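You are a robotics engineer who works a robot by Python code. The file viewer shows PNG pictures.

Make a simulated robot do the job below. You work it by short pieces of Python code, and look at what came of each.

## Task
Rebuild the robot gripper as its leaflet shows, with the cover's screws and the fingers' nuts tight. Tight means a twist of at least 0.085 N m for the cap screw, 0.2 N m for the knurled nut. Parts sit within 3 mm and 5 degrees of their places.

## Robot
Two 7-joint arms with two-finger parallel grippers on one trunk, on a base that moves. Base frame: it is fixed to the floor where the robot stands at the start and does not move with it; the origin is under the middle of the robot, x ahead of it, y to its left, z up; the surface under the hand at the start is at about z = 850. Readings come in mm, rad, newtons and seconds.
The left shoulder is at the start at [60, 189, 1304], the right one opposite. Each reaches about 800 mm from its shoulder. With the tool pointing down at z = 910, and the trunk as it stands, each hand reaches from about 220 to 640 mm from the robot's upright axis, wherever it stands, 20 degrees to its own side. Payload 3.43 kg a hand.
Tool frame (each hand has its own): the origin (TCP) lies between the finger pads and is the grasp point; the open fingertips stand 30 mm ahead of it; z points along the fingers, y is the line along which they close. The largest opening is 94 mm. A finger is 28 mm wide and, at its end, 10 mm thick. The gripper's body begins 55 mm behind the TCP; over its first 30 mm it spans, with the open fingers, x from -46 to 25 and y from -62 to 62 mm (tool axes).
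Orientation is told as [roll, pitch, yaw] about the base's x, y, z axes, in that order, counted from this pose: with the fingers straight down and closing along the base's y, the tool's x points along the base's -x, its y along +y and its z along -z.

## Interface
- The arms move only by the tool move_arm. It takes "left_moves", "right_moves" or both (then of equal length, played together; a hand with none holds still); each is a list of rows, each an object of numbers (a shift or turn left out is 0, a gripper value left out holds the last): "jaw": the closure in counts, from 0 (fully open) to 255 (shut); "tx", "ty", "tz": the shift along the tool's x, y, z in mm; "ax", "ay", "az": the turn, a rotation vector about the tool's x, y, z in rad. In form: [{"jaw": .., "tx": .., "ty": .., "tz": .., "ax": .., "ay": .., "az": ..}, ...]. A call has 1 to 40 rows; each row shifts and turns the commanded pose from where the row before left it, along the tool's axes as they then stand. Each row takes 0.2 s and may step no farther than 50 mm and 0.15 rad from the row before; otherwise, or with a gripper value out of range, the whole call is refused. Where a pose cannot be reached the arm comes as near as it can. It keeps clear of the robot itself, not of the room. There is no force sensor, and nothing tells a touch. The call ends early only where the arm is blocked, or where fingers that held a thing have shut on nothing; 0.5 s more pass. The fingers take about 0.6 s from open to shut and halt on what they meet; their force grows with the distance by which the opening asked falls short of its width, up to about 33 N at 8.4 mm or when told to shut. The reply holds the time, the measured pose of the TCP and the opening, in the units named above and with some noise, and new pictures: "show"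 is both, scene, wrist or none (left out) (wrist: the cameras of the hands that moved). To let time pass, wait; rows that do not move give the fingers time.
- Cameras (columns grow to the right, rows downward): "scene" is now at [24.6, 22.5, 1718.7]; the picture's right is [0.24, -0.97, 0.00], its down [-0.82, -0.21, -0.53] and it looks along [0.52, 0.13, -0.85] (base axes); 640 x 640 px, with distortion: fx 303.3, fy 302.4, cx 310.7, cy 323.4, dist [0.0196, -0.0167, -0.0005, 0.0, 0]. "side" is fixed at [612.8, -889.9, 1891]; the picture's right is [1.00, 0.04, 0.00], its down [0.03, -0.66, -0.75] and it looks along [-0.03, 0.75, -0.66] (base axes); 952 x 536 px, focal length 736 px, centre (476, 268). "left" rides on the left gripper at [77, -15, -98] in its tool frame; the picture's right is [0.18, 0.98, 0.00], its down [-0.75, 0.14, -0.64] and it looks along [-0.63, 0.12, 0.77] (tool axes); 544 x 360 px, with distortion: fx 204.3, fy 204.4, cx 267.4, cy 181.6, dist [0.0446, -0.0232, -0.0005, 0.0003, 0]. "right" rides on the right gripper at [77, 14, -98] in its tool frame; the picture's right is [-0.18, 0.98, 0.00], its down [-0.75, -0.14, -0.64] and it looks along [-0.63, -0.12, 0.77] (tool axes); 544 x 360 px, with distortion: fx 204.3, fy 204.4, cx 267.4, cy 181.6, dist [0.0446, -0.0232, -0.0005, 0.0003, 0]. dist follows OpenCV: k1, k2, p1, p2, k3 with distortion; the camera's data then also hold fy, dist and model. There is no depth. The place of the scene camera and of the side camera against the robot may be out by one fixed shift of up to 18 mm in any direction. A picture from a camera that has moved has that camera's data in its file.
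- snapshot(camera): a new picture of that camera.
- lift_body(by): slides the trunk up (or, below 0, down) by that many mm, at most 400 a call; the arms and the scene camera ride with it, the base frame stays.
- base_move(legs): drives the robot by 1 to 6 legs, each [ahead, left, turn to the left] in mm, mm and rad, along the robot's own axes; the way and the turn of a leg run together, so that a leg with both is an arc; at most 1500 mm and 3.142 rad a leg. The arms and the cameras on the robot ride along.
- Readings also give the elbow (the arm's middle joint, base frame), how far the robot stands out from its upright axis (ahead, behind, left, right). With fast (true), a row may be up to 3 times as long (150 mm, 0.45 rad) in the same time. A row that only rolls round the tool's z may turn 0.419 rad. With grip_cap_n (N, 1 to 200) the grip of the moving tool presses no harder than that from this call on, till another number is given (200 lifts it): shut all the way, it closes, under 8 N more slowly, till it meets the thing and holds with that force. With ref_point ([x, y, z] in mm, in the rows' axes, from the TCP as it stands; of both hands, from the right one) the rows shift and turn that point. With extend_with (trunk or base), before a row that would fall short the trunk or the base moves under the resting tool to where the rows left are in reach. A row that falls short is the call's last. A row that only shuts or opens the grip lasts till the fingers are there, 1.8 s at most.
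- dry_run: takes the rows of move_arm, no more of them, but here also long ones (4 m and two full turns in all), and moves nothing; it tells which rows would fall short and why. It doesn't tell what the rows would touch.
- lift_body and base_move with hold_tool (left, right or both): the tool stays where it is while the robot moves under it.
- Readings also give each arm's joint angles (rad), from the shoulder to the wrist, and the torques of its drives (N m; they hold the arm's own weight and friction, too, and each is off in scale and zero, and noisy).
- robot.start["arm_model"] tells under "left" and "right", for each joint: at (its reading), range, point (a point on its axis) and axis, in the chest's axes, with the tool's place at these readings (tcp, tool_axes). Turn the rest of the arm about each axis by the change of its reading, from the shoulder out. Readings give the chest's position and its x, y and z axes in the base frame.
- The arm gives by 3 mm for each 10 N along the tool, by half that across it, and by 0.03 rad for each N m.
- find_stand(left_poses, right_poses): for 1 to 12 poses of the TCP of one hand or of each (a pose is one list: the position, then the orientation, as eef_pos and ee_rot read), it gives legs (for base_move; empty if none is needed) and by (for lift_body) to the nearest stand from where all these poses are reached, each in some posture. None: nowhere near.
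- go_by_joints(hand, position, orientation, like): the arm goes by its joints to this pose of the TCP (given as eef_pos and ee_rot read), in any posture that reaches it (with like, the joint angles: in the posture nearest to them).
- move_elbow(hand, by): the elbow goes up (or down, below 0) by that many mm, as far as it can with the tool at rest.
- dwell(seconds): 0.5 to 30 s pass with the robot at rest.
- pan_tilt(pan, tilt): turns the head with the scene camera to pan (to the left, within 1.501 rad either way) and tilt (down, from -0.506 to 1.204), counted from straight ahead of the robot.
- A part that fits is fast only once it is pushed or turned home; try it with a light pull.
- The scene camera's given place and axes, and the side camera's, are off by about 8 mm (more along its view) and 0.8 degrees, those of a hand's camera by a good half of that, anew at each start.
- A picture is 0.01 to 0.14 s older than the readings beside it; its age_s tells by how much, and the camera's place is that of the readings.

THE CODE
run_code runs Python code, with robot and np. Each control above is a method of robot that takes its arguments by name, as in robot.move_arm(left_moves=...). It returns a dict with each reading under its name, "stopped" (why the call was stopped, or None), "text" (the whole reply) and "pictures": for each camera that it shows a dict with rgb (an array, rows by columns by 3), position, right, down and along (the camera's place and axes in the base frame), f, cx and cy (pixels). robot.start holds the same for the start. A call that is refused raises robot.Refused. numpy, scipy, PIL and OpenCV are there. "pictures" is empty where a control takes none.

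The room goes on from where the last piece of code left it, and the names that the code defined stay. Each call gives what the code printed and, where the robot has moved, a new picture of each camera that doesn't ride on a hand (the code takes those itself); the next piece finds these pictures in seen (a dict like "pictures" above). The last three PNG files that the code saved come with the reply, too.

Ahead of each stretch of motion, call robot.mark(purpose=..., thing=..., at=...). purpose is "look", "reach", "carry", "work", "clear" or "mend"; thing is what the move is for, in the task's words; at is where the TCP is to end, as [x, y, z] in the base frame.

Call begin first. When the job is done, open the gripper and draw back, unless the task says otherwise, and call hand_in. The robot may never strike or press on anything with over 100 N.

Request:
begin()

```text
The code runs in /workdir/runs/start0.
t: 0.0
left_eef_pos: [352.1, 410.3, 1144.6]
left_ee_rot: [-0.003, 0.001, 0.001]
left_finger_gap: 93.9
left_joint angles: [0.651, 0.36, 0.325, 1.857, 0.0, 0.602, -0.651]
left_joint torques: [-0.17, -11.12, -7.5, -2.54, 0.08, 0.12, -0.05]
left_elbow: [205.0, 299.7, 1554.2]
right_eef_pos: [476.5, 18.7, 1194.4]
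right_ee_rot: [-0.002, 0.0, 0.001]
right_finger_gap: 94.0
right_joint angles: [-0.459, 0.581, 0.178, 1.426, 0.0, 0.956, 0.459]
right_joint torques: [-1.29, -14.4, -9.29, -4.2, -0.04, -0.07, -0.16]
right_elbow: [258.2, -89.5, 1525.0]
trunk travel left (down, up): [-876.0, 114.0]
robot x, y, heading: [3.4, 3.0, 0.0]
stands out: [529.0, 230.0, 473.0, 275.0]
chest position: [2.4, 1.0, 1304.6]
chest axes: [[1.0, 0.0, -0.0016], [0.0, 1.0, -0.0012], [0.0016, 0.0012, 1.0]]
head pan, tilt: [0.244, 1.007]
at 0 s; pictures: scene, side
```

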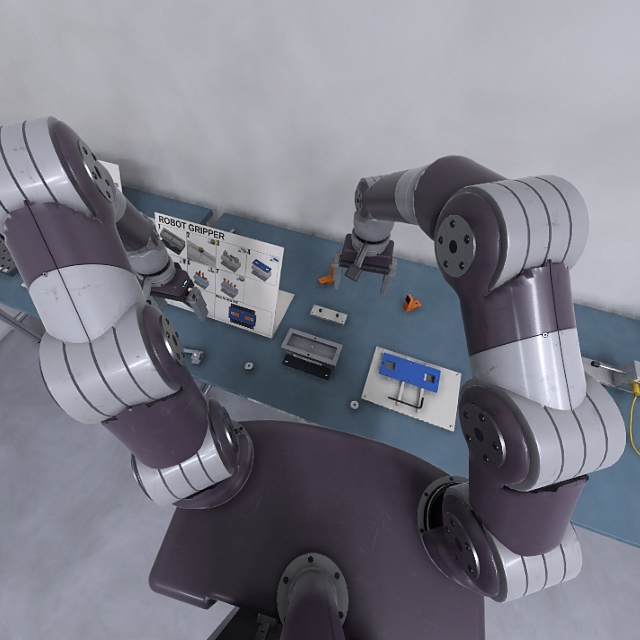

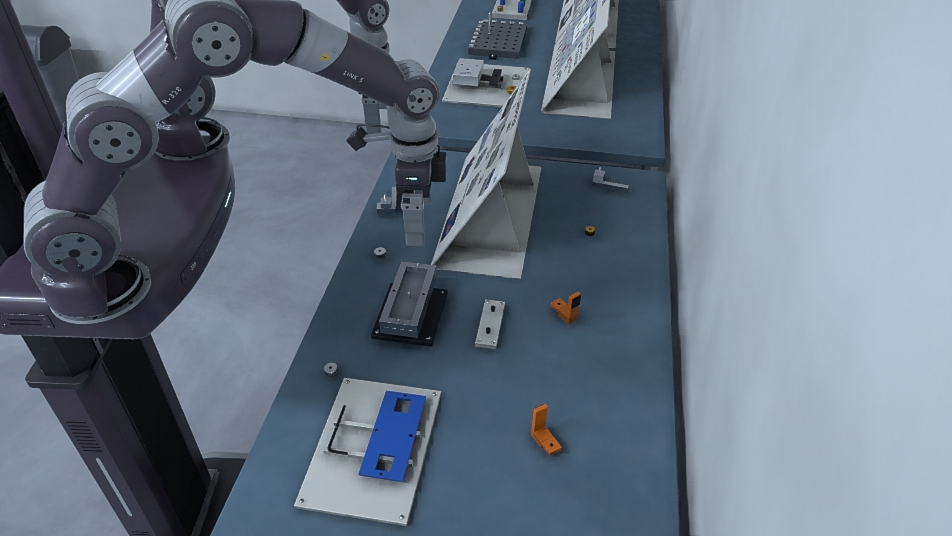

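```python
import cv2
from PIL import Image
print(robot.start.keys())
print(robot.start['text'])
print(robot.start['arm_model'])
P={}
for c in ['scene','side','left','right']:
    r=robot.snapshot(camera=c)
    P[c]=r['pictures'][c]
    print(c,{k:v for k,v in P[c].items() if k!='rgb'})
    Image.fromarray(P[c]['rgb']).save(f'{c}0.png')
def crop(p,box,s,name):
    im=Image.fromarray(p['rgb'] if isinstance(p,dict) else p).crop(box)
    im=im.resize((int(im.width*s),int(im.height*s)),Image.BICUBIC); im.save(name)
crop(P['scene'],(140,200,300,345),6,'a.png')
crop(P['left'],(0,0,544,360),2,'b.png')
crop(P['right'],(0,0,544,360),2,'c.png')
```

```text
dict_keys(['stopped', 'text', 't', 'left_eef_pos', 'left_ee_rot', 'left_finger_gap', 'left_joint angles', 'left_joint torques', 'left_elbow', 'right_eef_pos', 'right_ee_rot', 'right_finger_gap', 'right_joint angles', 'right_joint torques', 'right_elbow', 'trunk travel left (down, up)', 'robot x, y, heading', 'stands out', 'chest position', 'chest axes', 'head pan, tilt', 'pictures', 'arm_model'])
t: 0.0
left_eef_pos: [352.1, 410.3, 1144.6]
left_ee_rot: [-0.003, 0.001, 0.001]
left_finger_gap: 93.9
left_joint angles: [0.651, 0.36, 0.325, 1.857, 0.0, 0.602, -0.651]
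left_joint torques: [-0.17, -11.12, -7.5, -2.54, 0.08, 0.12, -0.05]
left_elbow: [205.0, 299.7, 1554.2]
right_eef_pos: [476.5, 18.7, 1194.4]
right_ee_rot: [-0.002, 0.0, 0.001]
right_finger_gap: 94.0
right_joint angles: [-0.459, 0.581, 0.178, 1.426, 0.0, 0.956, 0.459]
right_joint torques: [-1.29, -14.4, -9.29, -4.2, -0.04, -0.07, -0.16]
right_elbow: [258.2, -89.5, 1525.0]
trunk travel left (down, up): [-876.0, 114.0]
robot x, y, heading: [3.4, 3.0, 0.0]
stands out: [529.0, 230.0, 473.0, 275.0]
chest position: [2.4, 1.0, 1304.6]
chest axes: [[1.0, 0.0, -0.0016], [0.0, 1.0, -0.0012], [0.0016, 0.0012, 1.0]]
head pan, tilt: [0.244, 1.007]
{'left': {'at': [0.65066, 0.35884, 0.32428, 1.85633, 0.00017, 0.60144, -0.65083], 'range': [[-2.25147, 2.25147], [-0.31416, 2.70526], [-0.45379, 1.65806], [0.03491, 2.56563], [-2.86234, 2.86234], [-2.00713, 0.95993], [-3.00197, 3.00197]], 'point': [[58.1, 187.3, -99.3], [57.9, 187.2, 0.7], [102.1, 220.8, 149.5], [203.0, 297.7, 251.0], [264.9, 344.7, 199.5], [348.0, 408.0, 48.1], [348.2, 408.1, -21.9]], 'axis': [[-0.0016, -0.0012, 1.0], [-0.6057, 0.7957, 0.0], [-0.6057, 0.7957, 0.0], [-0.6057, 0.7957, 0.0], [-0.452, -0.344, 0.823], [-0.6058, 0.7956, -0.0001], [-0.0022, -0.0016, 1.0]], 'slides': [False, False, False, False, False, False, False], 'tcp': [348.4, 408.3, -156.9], 'tool_axes': [[-1.0, 0.0, -0.0022], [0.0, 1.0, 0.0016], [0.0022, 0.0016, -1.0]]}, 'right': {'at': [-0.45832, 0.58154, 0.17767, 1.42524, -0.00017, 0.95644, 0.45815], 'range': [[-2.25147, 2.25147], [-0.31416, 2.70526], [-0.45379, 1.65806], [0.03491, 2.56563], [-2.86234, 2.86234], [-2.00713, 0.95993], [-3.00197, 3.00197]], 'point': [[58.1, -190.3, -99.7], [57.9, -190.4, 0.3], [135.9, -152.0, 133.1], [256.4, -92.7, 224.6], [337.8, -52.5, 203.3], [472.8, 14.1, 97.7], [472.9, 14.2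, 27.7]], 'axis': [[0.0016, 0.0012, -1.0], [-0.4424, 0.8968, 0.0004], [-0.4424, 0.8968, 0.0004], [-0.4424, 0.8968, 0.0004], [0.734, 0.3624, -0.5744], [-0.4424, 0.8968, 0.0003], [0.0022, 0.0014, -1.0]], 'slides': [False, False, False, False, False, False, False], 'tcp': [473.2, 14.4, -107.3], 'tool_axes': [[-1.0, -0.0001, -0.0022], [-0.0001, 1.0, 0.0014], [0.0022, 0.0014, -1.0]]}}
scene {'position': array([  24.6,   22.5, 1718.7]), 'right': array([ 2.418e-01, -9.703e-01,  8.000e-04]), 'down': array([-0.8214, -0.2051, -0.5321]), 'along': array([ 0.5165,  0.128 , -0.8467]), 'f': 303.3, 'cx': 310.7, 'cy': 323.4, 'fy': 302.4, 'dist': array([ 0.0196, -0.0167, -0.0005,  0.    ,  0.    ]), 'model': 'radial', 'age_s': 0.021}
side {'position': array([ 612.8, -889.9, 1891. ]), 'right': array([0.9991, 0.0419, 0.    ]), 'down': array([ 0.0278, -0.6637, -0.7475]), 'along': array([-0.0313,  0.7469, -0.6642]), 'f': 736.3, 'cx': 476.0, 'cy': 268.0, 'age_s': 0.093}
left {'position': array([ 276.3,  396.9, 1241.9]), 'right': array([-1.836e-01,  9.830e-01, -7.000e-04]), 'down': array([0.7552, 0.1414, 0.6401]), 'along': array([ 0.6294,  0.117 , -0.7682]), 'f': 204.3, 'cx': 267.4, 'cy': 181.6, 'fy': 204.4, 'dist': array([ 0.0446, -0.0232, -0.0005,  0.0003,  0.    ]), 'model': 'radial', 'age_s': 0.029}
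right {'position': array([ 400.4,   31.4, 1292.9]), 'right': array([1.859e-01, 9.825e-01, 8.000e-04]), 'down': array([ 0.7529, -0.143 ,  0.6425]), 'along': array([ 0.6314, -0.1188, -0.7663]), 'f': 204.3, 'cx': 267.4, 'cy': 181.6, 'fy': 204.4, 'dist': array([ 0.0446, -0.0232, -0.0005,  0.0003,  0.    ]), 'model': 'radial', 'age_s': 0.027}
at 0 s; pictures: a.png, b.png, c.png
```

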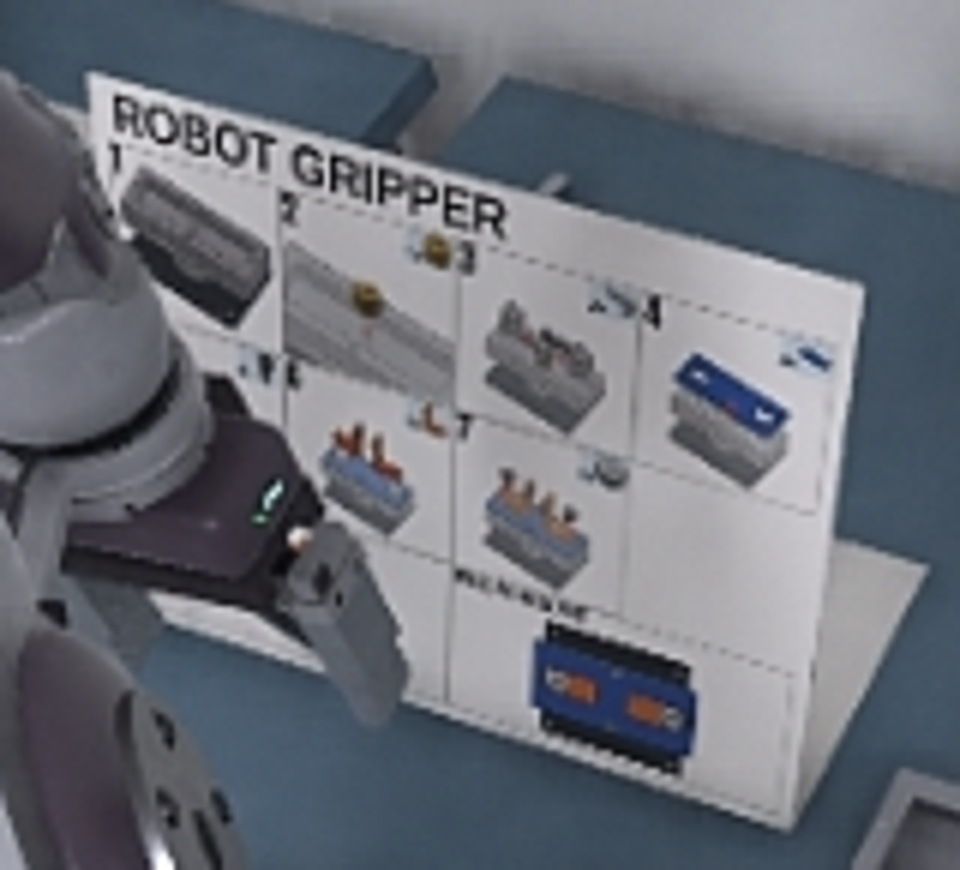

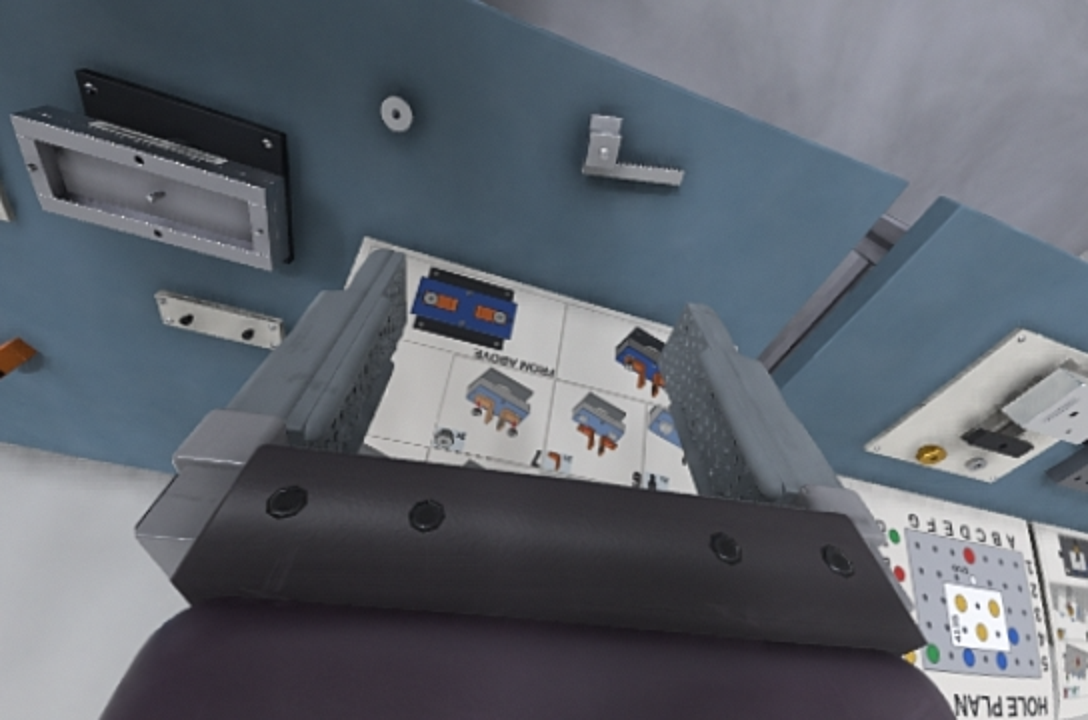

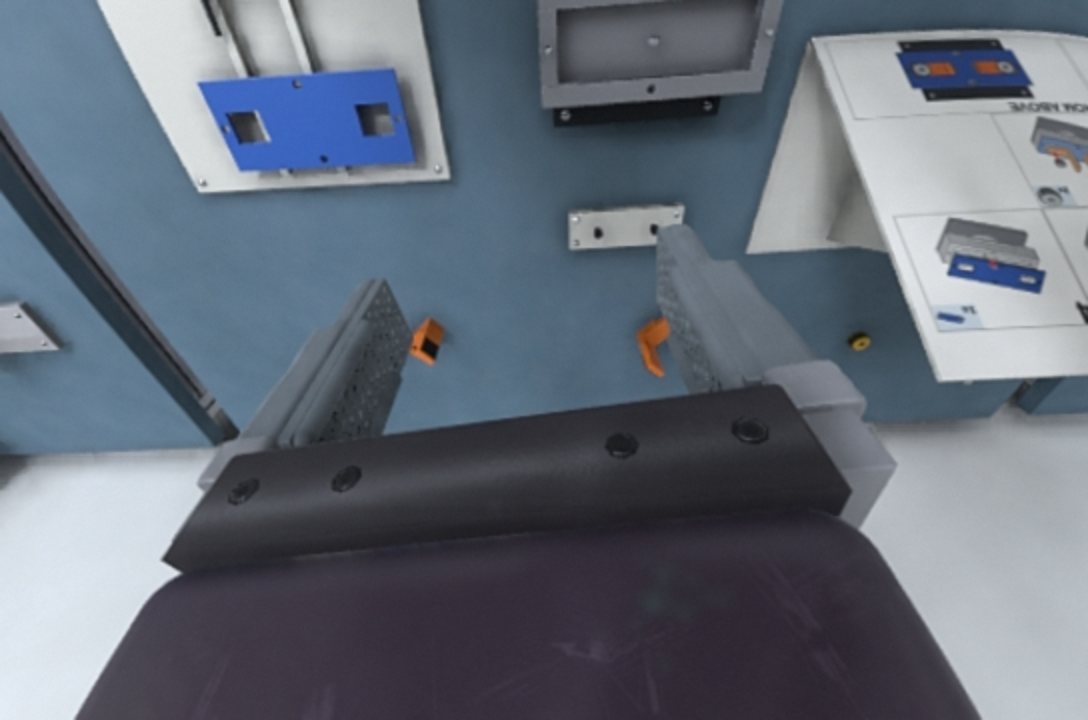

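```python
from scipy.spatial.transform import Rotation as Rot
from scipy.optimize import least_squares
np.set_printoptions(precision=3,suppress=True,linewidth=160)
def snap(c,n=4):
    ps=[robot.snapshot(camera=c) for _ in range(n)]
    p=dict(ps[0]['pictures'][c])
    p['rgb']=np.mean([q['pictures'][c]['rgb'].astype(float) for q in ps],0).round().astype(np.uint8)
    for k in ['position','right','down','along']:
        p[k]=np.mean([q['pictures'][c][k] for q in ps],0)
    p['cam']=c
    p['keys']={k:v for k,v in ps[-1].items() if k not in('pictures',)}
    return p
def KD(p):
    K=np.array([[p['f'],0,p['cx']],[0,p.get('fy',p['f']),p['cy']],[0,0,1.]])
    return K,np.array(p.get('dist',np.zeros(5)),float)
def Rc(p):
    M=np.stack([p['right'],p['down'],p['along']],1)
    U,_,V=np.linalg.svd(M); return U@V
def ray(p,uv):
    K,D=KD(p)
    n=cv2.undistortPoints(np.array(uv,float).reshape(-1,1,2),K,D).reshape(-1,2)
    d=np.c_[n,np.ones(len(n))]@Rc(p).T
    return d/np.linalg.norm(d,axis=1,keepdims=True)
def onz(p,uv,z):
    d=ray(p,uv); t=(z-p['position'][2])/d[:,2]
    return (p['position']+d*t[:,None]).squeeze()
def proj(p,X):
    K,D=KD(p)
    Xc=(np.array(X,float).reshape(-1,3)-p['position'])@Rc(p)
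    uv,_=cv2.projectPoints(Xc,np.zeros(3),np.zeros(3),K,D)
    return uv.reshape(-1,2)
def tri(obs):
    A=np.zeros((3,3));b=np.zeros(3)
    for p,uv in obs:
        d=ray(p,uv)[0];M=np.eye(3)-np.outer(d,d);A+=M;b+=M@p['position']
    X=np.linalg.solve(A,b)
    return X,[np.round(proj(p,X)[0]-uv,1) for p,uv in obs]
for c in ['scene','side','left','right']: P[c]=snap(c,6)
print(P['left']['keys'])
crop(P['side'],(360,150,660,360),4,'a.png')
crop(P['side'],(280,340,600,536),4,'b.png')
crop(P['scene'],(270,255,480,440),5,'c.png')
```

```text
{'stopped': None, 'text': 'taken', 'taken': ''}
at 0 s; pictures: a.png, b.png, c.png
```

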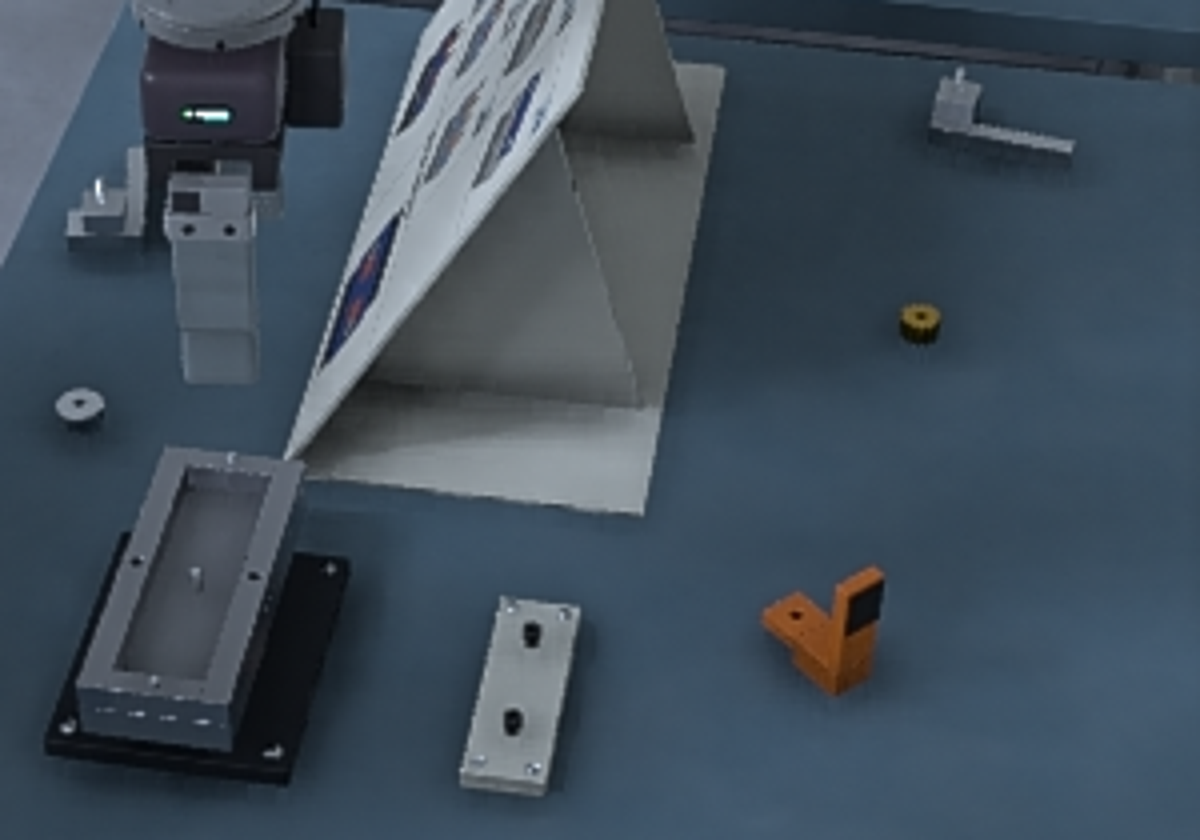

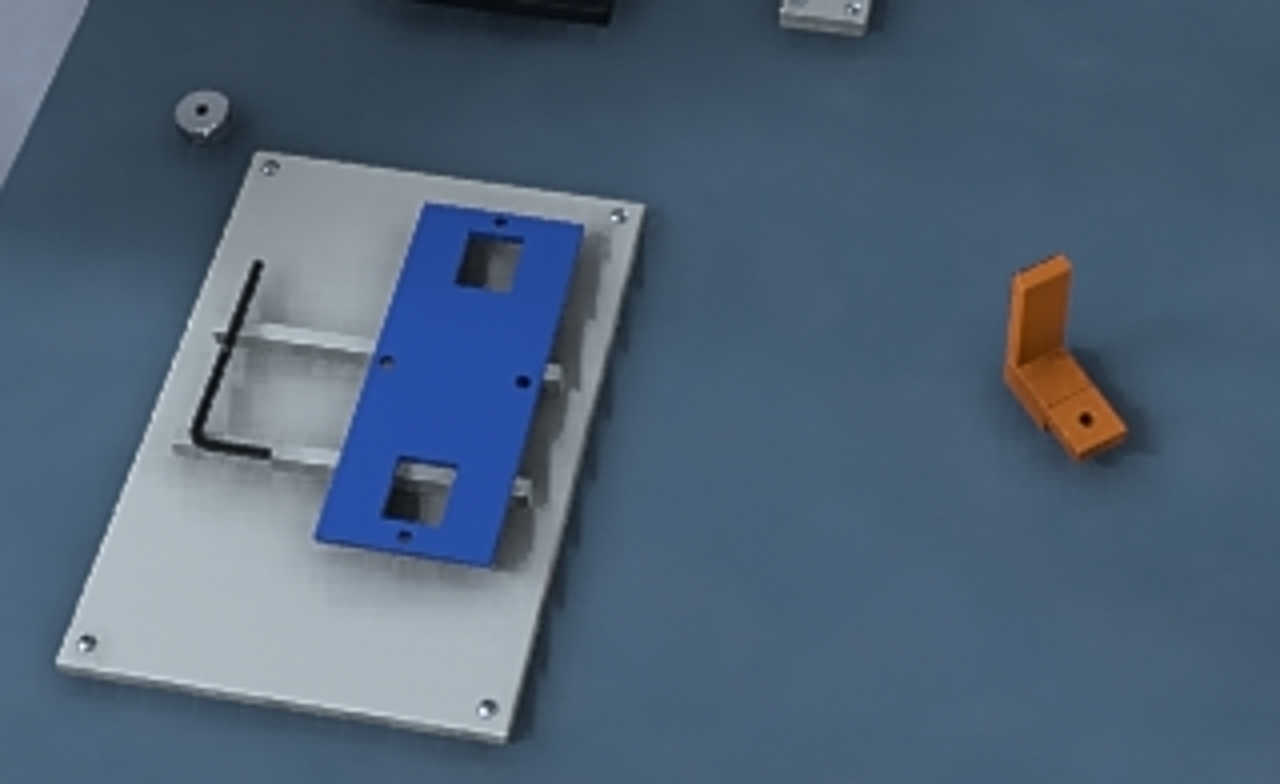

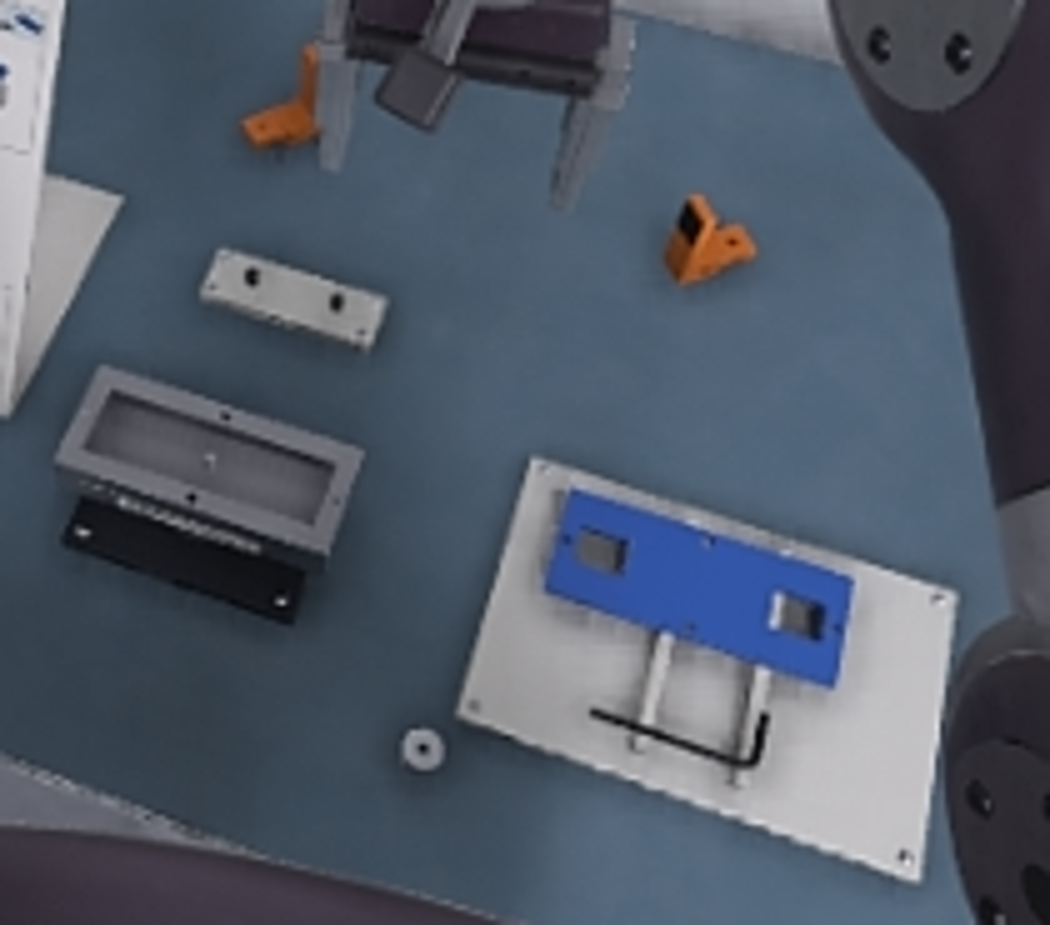

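```python
S,Sc,L,R=P['side'],P['scene'],P['left'],P['right']
def sa(u,v): return (360+(u+.5)/4-.5,150+(v+.5)/4-.5)
def sb(u,v): return (280+(u+.5)/4-.5,340+(v+.5)/4-.5)
def sc(u,v): return (270+(u+.5)/5-.5,255+(v+.5)/5-.5)
def h(u,v): return ((u+.5)/2-.5,(v+.5)/2-.5)
for n,o in dict(
 pin=[(S,sa(196,571)),(Sc,sc(210,457)),(L,h(151,197)),(R,h(654,41))],
 holeNear=[(S,sa(136,561)),(Sc,sc(191,497)),(L,h(139,159))],
 holeFar=[(S,sa(254,576)),(Sc,sc(226,415)),(L,h(158,233)),(R,h(651,89))],
 nutL=[(S,sa(80,404)),(L,h(396,114))],
 nutR=[(S,sb(202,110)),(Sc,sc(423,749))],
 pinion=[(S,sa(921,316)),(R,h(862,342))],
 rackstud=[(S,sa(99,183)),(L,h(604,153))],
 screwL=[(S,sa(532,628)),(Sc,sc(251,273)),(L,h(246,336)),(R,h(655,231))],
 screwR=[(S,sa(513,716)),(Sc,sc(337,299)),(L,h(184,321)),(R,h(599,235))],
 covhole=[(S,sb(523,381)),(Sc,sc(710,540)),(R,h(324,159))],
 covhole2=[(S,sb(386,360)),(Sc,sc(691,628)),(R,h(297,84))],
 ).items():
    print(n,tri(o))
print('rack2',onz(S,[sa(958,72)],885),onz(S,[sa(1072,148)],858))
print('fingers',onz(S,[sa(797,615),sb(1086,419)],870))
print('leaf',onz(S,[sa(287,462),sa(644,514),sa(724,68)],850), tri([(S,(530,69)),(Sc,(140+90/6,200+73/6))]),tri([(S,sa(583,95)),(Sc,(140+862/6,200+287/6))]))
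crop(L,(190,110,360,255),6,'a.png')
im=Image.open('a.png').rotate(180);im.save('a.png')
crop(L,(0,20,160,150),7,'b.png')
crop(L,(270,40,360,110),10,'c.png')
```

```text
pin (array([436.53 , 121.6  , 915.242]), [array([-2.5,  3.4]), array([0. , 0.4]), array([-3.5,  0.3]), array([6.4, 3.3])])
holeNear (array([408.874, 129.423, 917.978]), [array([-1.5,  1.7]), array([-1. , -0.5]), array([-0.6,  1.7])])
holeFar (array([465.176, 118.38 , 917.254]), [array([-2.3,  3. ]), array([0.1, 0.6]), array([-2.9,  0.2]), array([5.6, 3.4])])
nutL (array([354.452, 301.949, 872.245]), [array([-1. ,  0.3]), array([0.4, 1.6])])
nutR (array([310.554, -31.423, 876.005]), [array([-2. ,  1.2]), array([-0.6, -1.4])])
pinion (array([809.473, 398.986, 860.249]), [array([-1.5,  3.8]), array([3.3, 2.2])])
rackstud (array([345.236, 462.79 , 900.241]), [array([-0.9,  0.4]), array([0.2, 1.6])])
screwL (array([598.626, 131.866, 874.589]), [array([-2.,  3.]), array([0.4, 1. ]), array([-1.4,  0.4]), array([4.4, 2.7])])
screwR (array([590.968,  72.405, 874.997]), [array([-2.1,  2.9]), array([-0. ,  1.1]), array([-1.8,  0.9]), array([3.7, 2.6])])
covhole (array([ 469.714, -176.284,  885.075]), [array([-3.4,  0.7]), array([-0.8,  0.3]), array([1.3, 4.1])])
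covhole2 (array([ 412.313, -168.833,  885.391]), [array([-3.4,  0.8]), array([-1. , -0.4]), array([0.9, 3.6])])
rack2 [848.896 620.608 885.   ] [917.153 582.171 858.   ]
fingers [[ 733.082  159.601  870.   ]
 [ 706.381 -172.952  870.   ]]
leaf [[468.023 285.849 850.   ]
 [658.523 252.594 850.   ]
 [710.263 671.489 850.   ]] (array([ 670.291,  672.878, 1112.494]), [array([-0.2,  0.5]), array([-0.2, -0.4])]) (array([ 618.895,  248.322, 1114.074]), [array([-0.4,  0.6]), array([-0.2, -0.5])])
at 0 s; pictures: a.png, b.png, c.png
```

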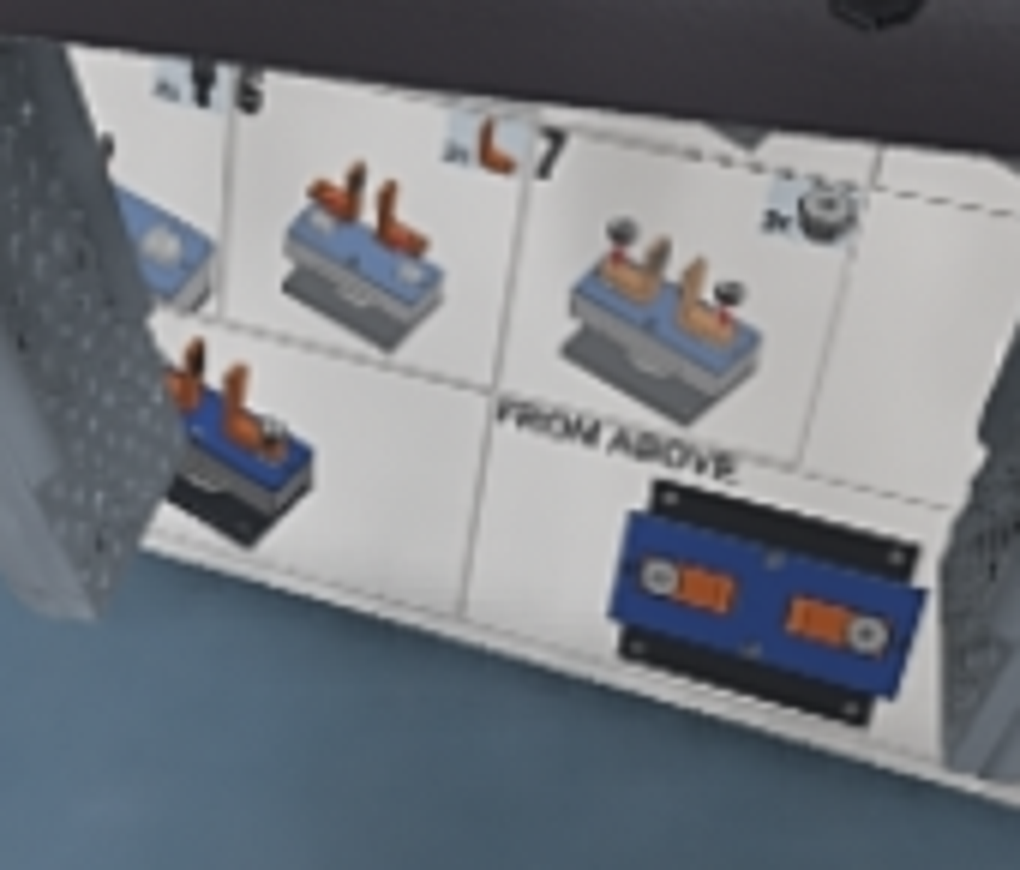

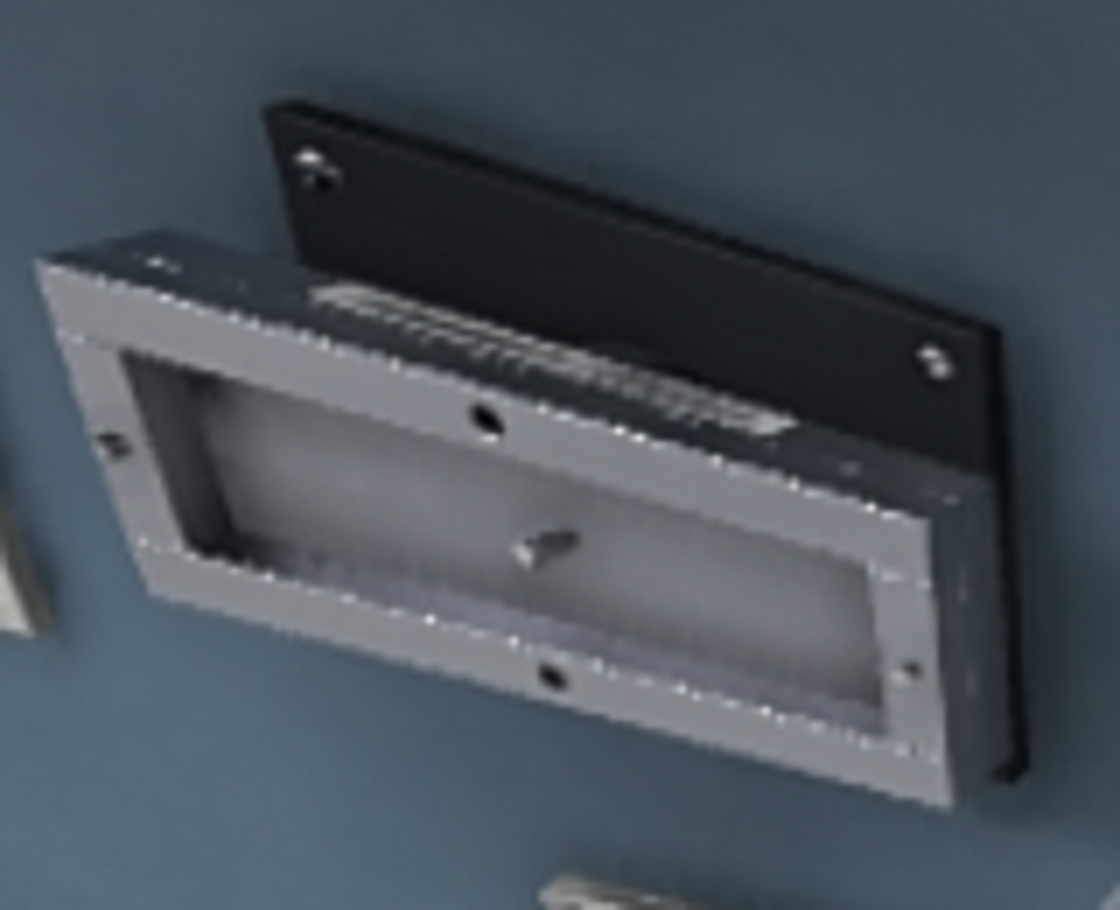

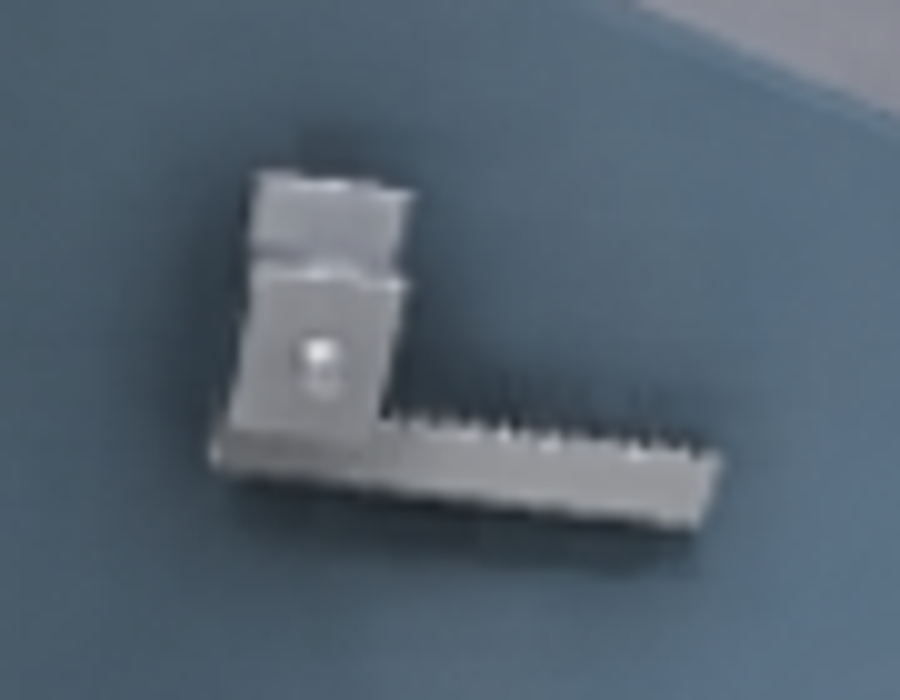

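```python
print('front edge side',onz(S,[(216,534),(300,352),(392,152)],850))
print('back edge side',onz(S,[(679,530),(672,300),(666,172)],850))
print('front edge scene',onz(Sc,[(195,378),(270,406),(578,524),(639,548)],850))
print([robot.snapshot(camera='left')['pictures']['left']['position'] for _ in range(5)])
print([robot.snapshot(camera='left')['pictures']['left']['along'] for _ in range(5)])
print(robot.find_stand(left_poses=[[849,620,890,0,0,0],[849,620,1200,0,0,0]],right_poses=[[809,399,882,0,0,0.5],[809,399,1200,0,0,0.5]]))
print(robot.find_stand(left_poses=[[849,620,890,0,0,0],[809,399,882,0,0,0.]]))
crop(Sc,(0,280,320,640),3,'a.png')
crop(S,(0,150,330,536),3,'b.png')
crop(Sc,(140,200,300,345),6,'c.png')
```

```text
front edge side [[ 196.007 -341.346  850.   ]
 [ 242.02    28.36   850.   ]
 [ 327.673  722.923  850.   ]]
back edge side [[ 897.099 -305.447  850.   ]
 [ 965.207  199.58   850.   ]
 [1022.173  660.654  850.   ]]
front edge scene [[ 279.39   446.5    850.   ]
 [ 252.288  199.465  850.   ]
 [ 157.542 -603.748  850.   ]
 [ 136.201 -741.375  850.   ]]
[array([ 276.3,  396.9, 1241.9]), array([ 276.3,  396.9, 1241.9]), array([ 276.3,  396.9, 1241.9]), array([ 276.3,  396.9, 1241.9]), array([ 276.3,  396.9, 1241.9])]
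[array([ 0.629,  0.117, -0.768]), array([ 0.629,  0.117, -0.768]), array([ 0.629,  0.117, -0.768]), array([ 0.629,  0.117, -0.768]), array([ 0.629,  0.117, -0.768])]
{'stopped': None, 'text': 'legs: None\nby: None', 'legs': None, 'by': None, 'pictures': {}}
{'stopped': None, 'text': 'legs: [[300.0, 300.0, 0.0], [0.0, 0.0, -0.262]]\nby: -100.0', 'legs': [[300.0, 300.0, 0.0], [0.0, 0.0, -0.262]], 'by': -100.0, 'pictures': {}}
at 0 s; pictures: scene, side, a.png, b.png, c.png
```

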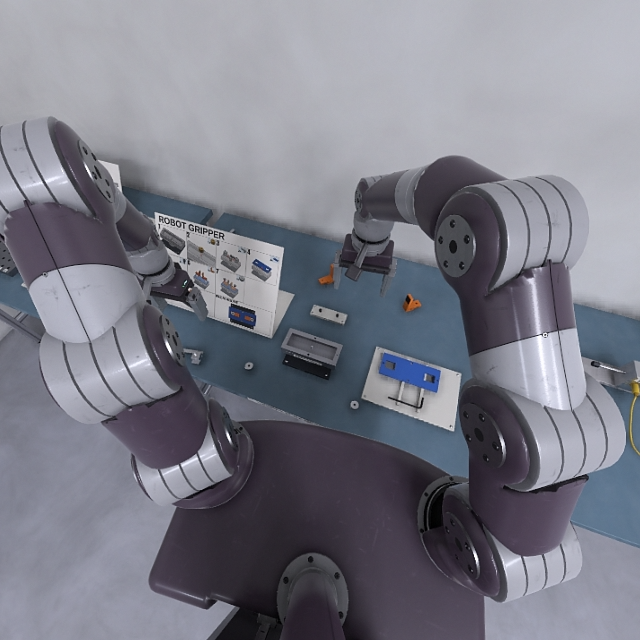

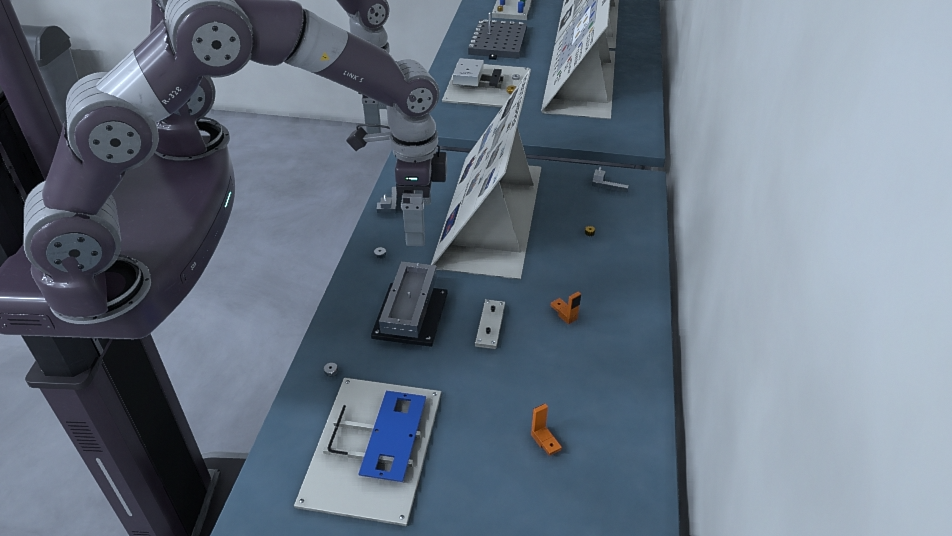

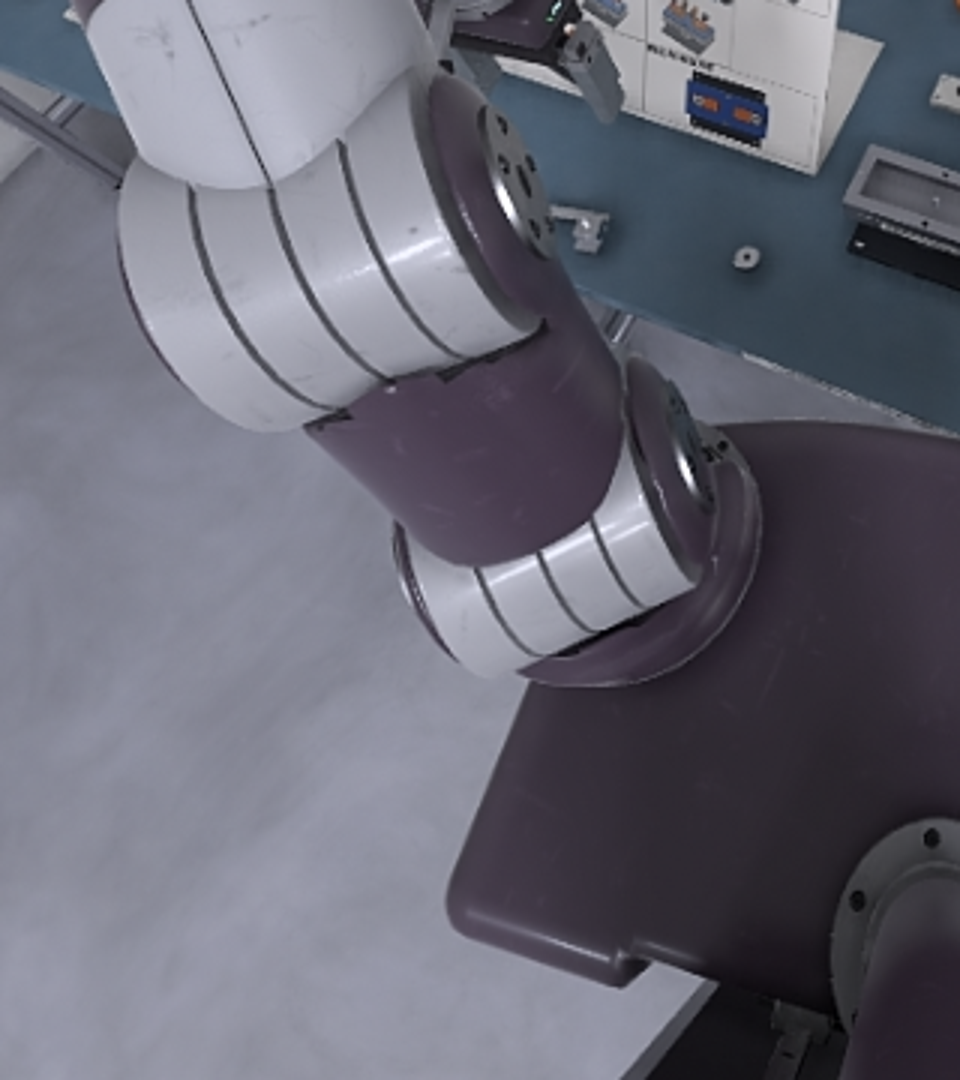

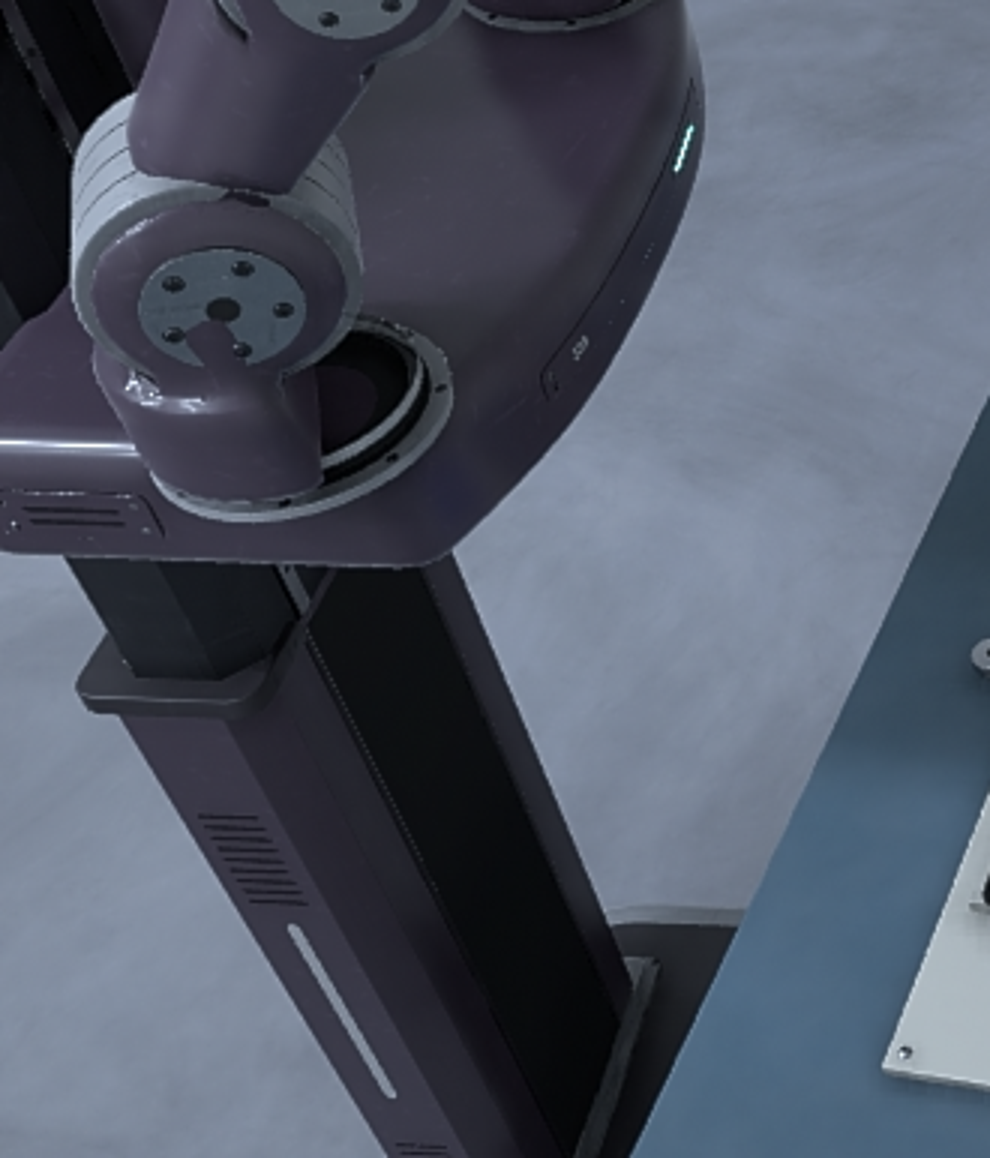

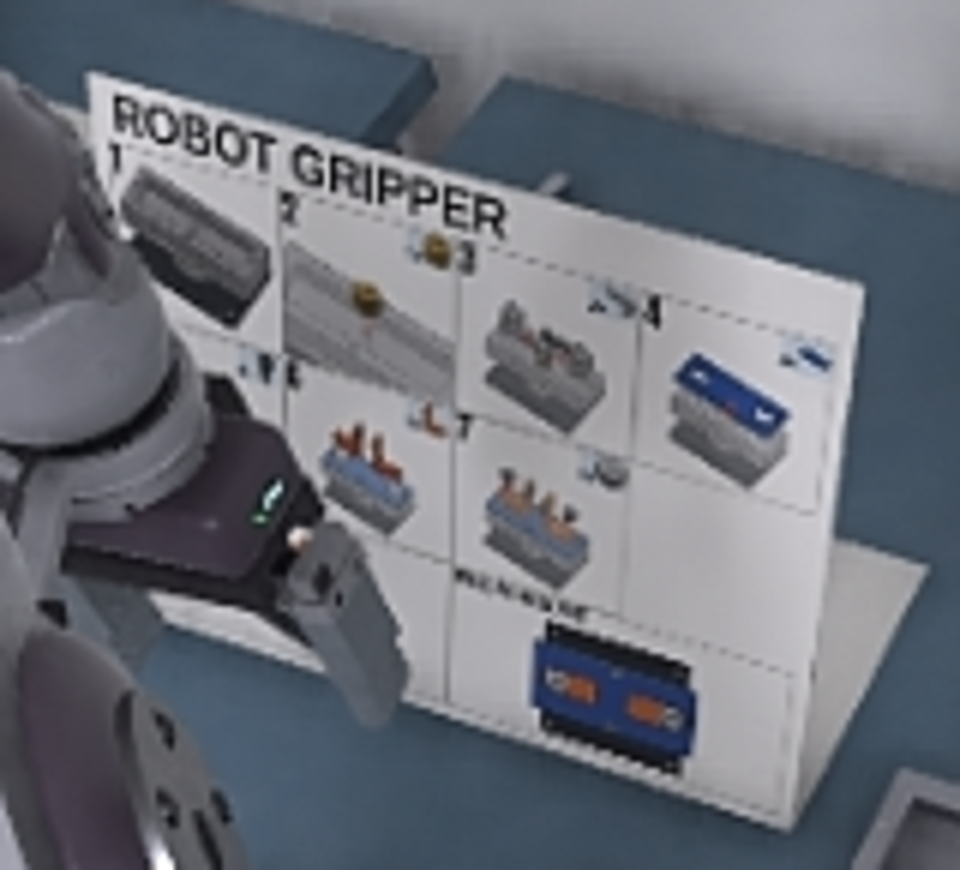

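```python
def s3(u,v): return ((u+.5)/3-.5,150+(v+.5)/3-.5)
for uv in [s3(453,552),s3(630,985),s3(305,625),s3(555,1158),s3(120,715)]:
    d=ray(S,uv)[0]
    print([ (S['position']+d*(y-S['position'][1])/d[1]).round() for y in (-90,-60,60,90)])
for uv in [s3(425,565),s3(0,550)]:
    d=ray(S,uv)[0]; print('chest corner',(S['position']+d*(-268-S['position'][1])/d[1]).round())
for uv in [s3(660,295),s3(630,270)]:
    d=ray(S,uv)[0]; print('chest front',(S['position']+d*(0-S['position'][1])/d[1]).round())
print(onz(Sc,[(290,421),(350,433),(410,453)],1200))
print('rail',[onz(Sc,[(208,386)],z) for z in (0,100,200)])
print('base',[onz(S,[s3(680,908)],z) for z in (100,200,300)])
print('table end',onz(S,[(445,148),(666,172)],850), onz(L,[h(908,184),h(760,360)],850))
print('right end',onz(R,[h(0,125),h(230,430)],850))
AM=robot.start['arm_model']
R0=np.diag([-1.,1,-1])
def Rof(rpy): return Rot.from_euler('xyz',rpy).as_matrix()@R0
def rpyof(Rm): return Rot.from_matrix(Rm@R0).as_euler('xyz')
def fk(hand,q,full=False):
    m=AM[hand]; Rr=np.eye(3); t=np.zeros(3); pts=[]
    for i in range(7):
        a=np.array(m['axis'][i]);a/=np.linalg.norm(a);p=np.array(m['point'][i])
        pts.append(Rr@p+t)
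        Ri=Rot.from_rotvec(a*(q[i]-m['at'][i])).as_matrix()
        t=Rr@(p-Ri@p)+t; Rr=Rr@Ri
    out=(Rr@np.array(m['tcp'])+t, Rr@np.array(m['tool_axes']).T)
    return out+(np.array(pts),) if full else out
def ik(hand,pos,rpy,stand=(0,0,0,1304.6),q0=None):
    Rz=Rot.from_euler('z',stand[2]).as_matrix(); c=np.array([stand[0],stand[1],stand[3]])
    p=Rz.T@(np.array(pos)-c); Rt=Rz.T@Rof(rpy)
    m=AM[hand]; lo,hi=np.array(m['range']).T
    q0=np.clip(np.array(m['at'] if q0 is None else q0),lo+.011,hi-.011)
    def f(q):
        a,b=fk(hand,q); return np.r_[a-p,300*Rot.from_matrix(b@Rt.T).as_rotvec(),0.3*(q-q0)]
    s=least_squares(f,q0,bounds=(lo+.01,hi-.01))
    return s.x,np.linalg.norm(s.fun[:6]),fk(hand,s.x,True)[2]@Rz.T+c
for z in [880,950,1050,1150,1200,1250]:
    ok=[d for d in range(140,620,20) if ik('left',[60+d,189,z],[0,0,0])[1]<1]
    print(z,ok[:1],ok[-1:])
```

```text
[array([  51.,  -90., 1017.]), array([ 30., -60., 985.]), array([-55.,  60., 853.]), array([-76.,  90., 821.])]
[array([ 45., -90., 597.]), array([ 24., -60., 549.]), array([-61.,  60., 354.]), array([-82.,  90., 306.])]
[array([-53., -90., 953.]), array([-78., -60., 918.]), array([-178.,   60.,  777.]), array([-203.,   90.,  742.])]
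[array([-68., -90., 360.]), array([-94., -60., 303.]), array([-196.,   60.,   73.]), array([-222.,   90.,   16.])]
[array([-194.,  -90.,  867.]), array([-224.,  -60.,  828.]), array([-345.,   60.,  675.]), array([-375.,   90.,  636.])]
chest corner [ 161. -268. 1203.]
chest corner [ -22. -268. 1204.]
chest front [ 162.    0. 1127.]
chest front [ 150.    0. 1144.]
[[ 144.454   87.712 1200.   ]
 [ 149.711  -13.269 1200.   ]
 [ 142.736 -110.872 1200.   ]]
rail [array([500.814, 765.016,   0.   ]), array([473.106, 721.814, 100.   ]), array([445.398, 678.612, 200.   ])]
base [array([-151.102,  301.858,  100.   ]), array([-108.45 ,  235.316,  200.   ]), array([-65.798, 168.775, 300.   ])]
table end [[ 463.275  747.703  850.   ]
 [1022.173  660.654  850.   ]] [[329.368 747.197 850.   ]
 [540.988 725.96  850.   ]]
right end [[ 378.381 -484.442  850.   ]
 [ 810.461 -544.356  850.   ]]
880 [140] [540]
950 [140] [560]
1050 [140] [540]
1150 [160] [500]
1200 [180] [460]
1250 [180] [400]
at 0 s; pictures: none, as the robot has not moved
```

```python
from scipy.spatial.transform import Slerp
from scipy.ndimage import gaussian_filter1d
CMD={hd:[np.array(robot.start[hd+'_eef_pos'],float),Rof([0,0,0])] for hd in('left','right')}
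LAST=robot.start; LOG=[]; PICS={'L0':L,'R0':R}
def jaw_of(gap): return float(np.clip(255*(1-gap/94),0,255))
def build(hd,wps,v=38,w=0.13,acc=14,n=None,round_=25,wz=None):
    # wps: list of (pos, rpy or None)
    ps=[CMD[hd][0]];Rs=[CMD[hd][1]]
    for p,r in wps:
        ps.append(np.array(p,float)); Rs.append(Rs[-1] if r is None else (Rof(r) if np.ndim(r)==1 else r))
    ps=np.array(ps); RR=Rot.from_matrix(np.array(Rs))
    d=np.array([max(np.linalg.norm(ps[i+1]-ps[i]),(RR[i].inv()*RR[i+1]).magnitude()*v/w,1e-6) for i in range(len(ps)-1)])
    s=np.r_[0,np.cumsum(d)];T=s[-1]; sl=Slerp(s,RR)
    def lin(x): return np.array([np.interp(x,s,ps[:,k]) for k in range(3)])
    def pos(x):
        for i in range(1,len(s)-1):
            r=min(round_,d[i-1]/2,d[i]/2)
            if abs(x-s[i])<r:
                u=(x-s[i]+r)/(2*r); return (1-u)**2*lin(s[i]-r)+2*u*(1-u)*ps[i]+u*u*lin(s[i]+r)
        return lin(x)
    def prof(k): return np.array([min(v,acc*(i+1),acc*(k-i)) for i in range(k)],float)
    k=1
    while prof(k).sum()<T: k+=1
    if n: k=max(k,n)
    xs=np.minimum(np.cumsum(prof(k))/prof(k).sum()*T,T)
    return [(pos(x),sl(x).as_matrix()) for x in xs]
def torows(hd,poses,gap=None,gap_at=0):
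    p,Rm=CMD[hd]; rows=[]
    for i,(q,Rq) in enumerate(poses):
        t=Rm.T@(q-p); a=Rot.from_matrix(Rm.T@Rq).as_rotvec()
        row=dict(tx=t[0],ty=t[1],tz=t[2],ax=a[0],ay=a[1],az=a[2]); row={k:round(float(x),6) for k,x in row.items()}
        if gap is not None and i>=min(gap_at,len(poses)-1): row['jaw']=jaw_of(gap)
        rows.append(row); p,Rm=q,Rq
    return rows
def rep(r,hands=('left','right')):
    global LAST; LAST=r; LOG.append({k:v for k,v in r.items() if k not in('pictures','text')})
    if r.get('stopped'): print('STOPPED:',r['stopped'])
    for hd in hands:
        print(f"t{r['t']} {hd}",r[hd+'_eef_pos'],r[hd+'_ee_rot'],'gap',r[hd+'_finger_gap'],'cmd',CMD[hd][0].round(1),rpyof(CMD[hd][1]).round(3),'q',r[hd+'_joint angles'],'tq',r[hd+'_joint torques'])
    return r
def go(left=None,right=None,lgap=None,rgap=None,dry=False,cap=None,gap_at=0,**kw):
    W={k:x for k,x in dict(left=left,right=right).items() if x is not None}
    n=max(len(build(k,x,**kw)) for k,x in W.items()); kw['n']=n
    PS={k:build(k,x,**kw) for k,x in W.items()}
    args={k+'_moves':torows(k,PS[k],dict(left=lgap,right=rgap)[k],gap_at) for k in W}
    if dry: print(n,robot.dry_run(**args)['text']); return
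    if cap: args['grip_cap_n']=cap
    r=robot.move_arm(**args)
    for k in W: CMD[k]=list(PS[k][-1])
    return rep(r,list(W))
def pic(c,name):
    p=snap(c,1); p['read']={k:v for k,v in LAST.items() if k not in('pictures','text')}
    if c in CMD: p['cmd']=[CMD[c][0].copy(),CMD[c][1].copy()]
    PICS[name]=p; return p
a=robot.snapshot(camera='left')['pictures']['left']['rgb'].astype(float);b=robot.snapshot(camera='left')['pictures']['left']['rgb'].astype(float)
print('noise between snaps',np.abs(a-b).mean())
robot.mark(purpose='reach',thing='rack behind the leaflet',at=[480,410,1190])
go(left=[([480,410,1190],[0,0,0])])
p=pic('left','L1'); print(p['position'],p['along'],p['right'])
Image.fromarray(p['rgb']).crop((60,40,480,290)).rotate(180).resize((1470,875),Image.BICUBIC).save('a.png')
q=pic('scene','S1');crop(q,(130,200,300,345),6,'b.png')
```

```text
noise between snaps 10.320960988562092
t2.3 left [478.0, 408.0, 1190.5] [-0.003, 0.001, 0.001] gap 93.9 cmd [ 480.  410. 1190.] [0. 0. 0.] q [0.482, 0.621, 0.143, 1.414, 0.0, 0.963, -0.483] tq [-0.06, -14.86, -8.73, -3.36, 0.08, 0.11, -0.04]
[ 401.7  393.9 1290.1] [ 0.631  0.117 -0.767] [-0.183  0.983 -0.001]
at 2 s; pictures: scene, side, a.png, b.png
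```

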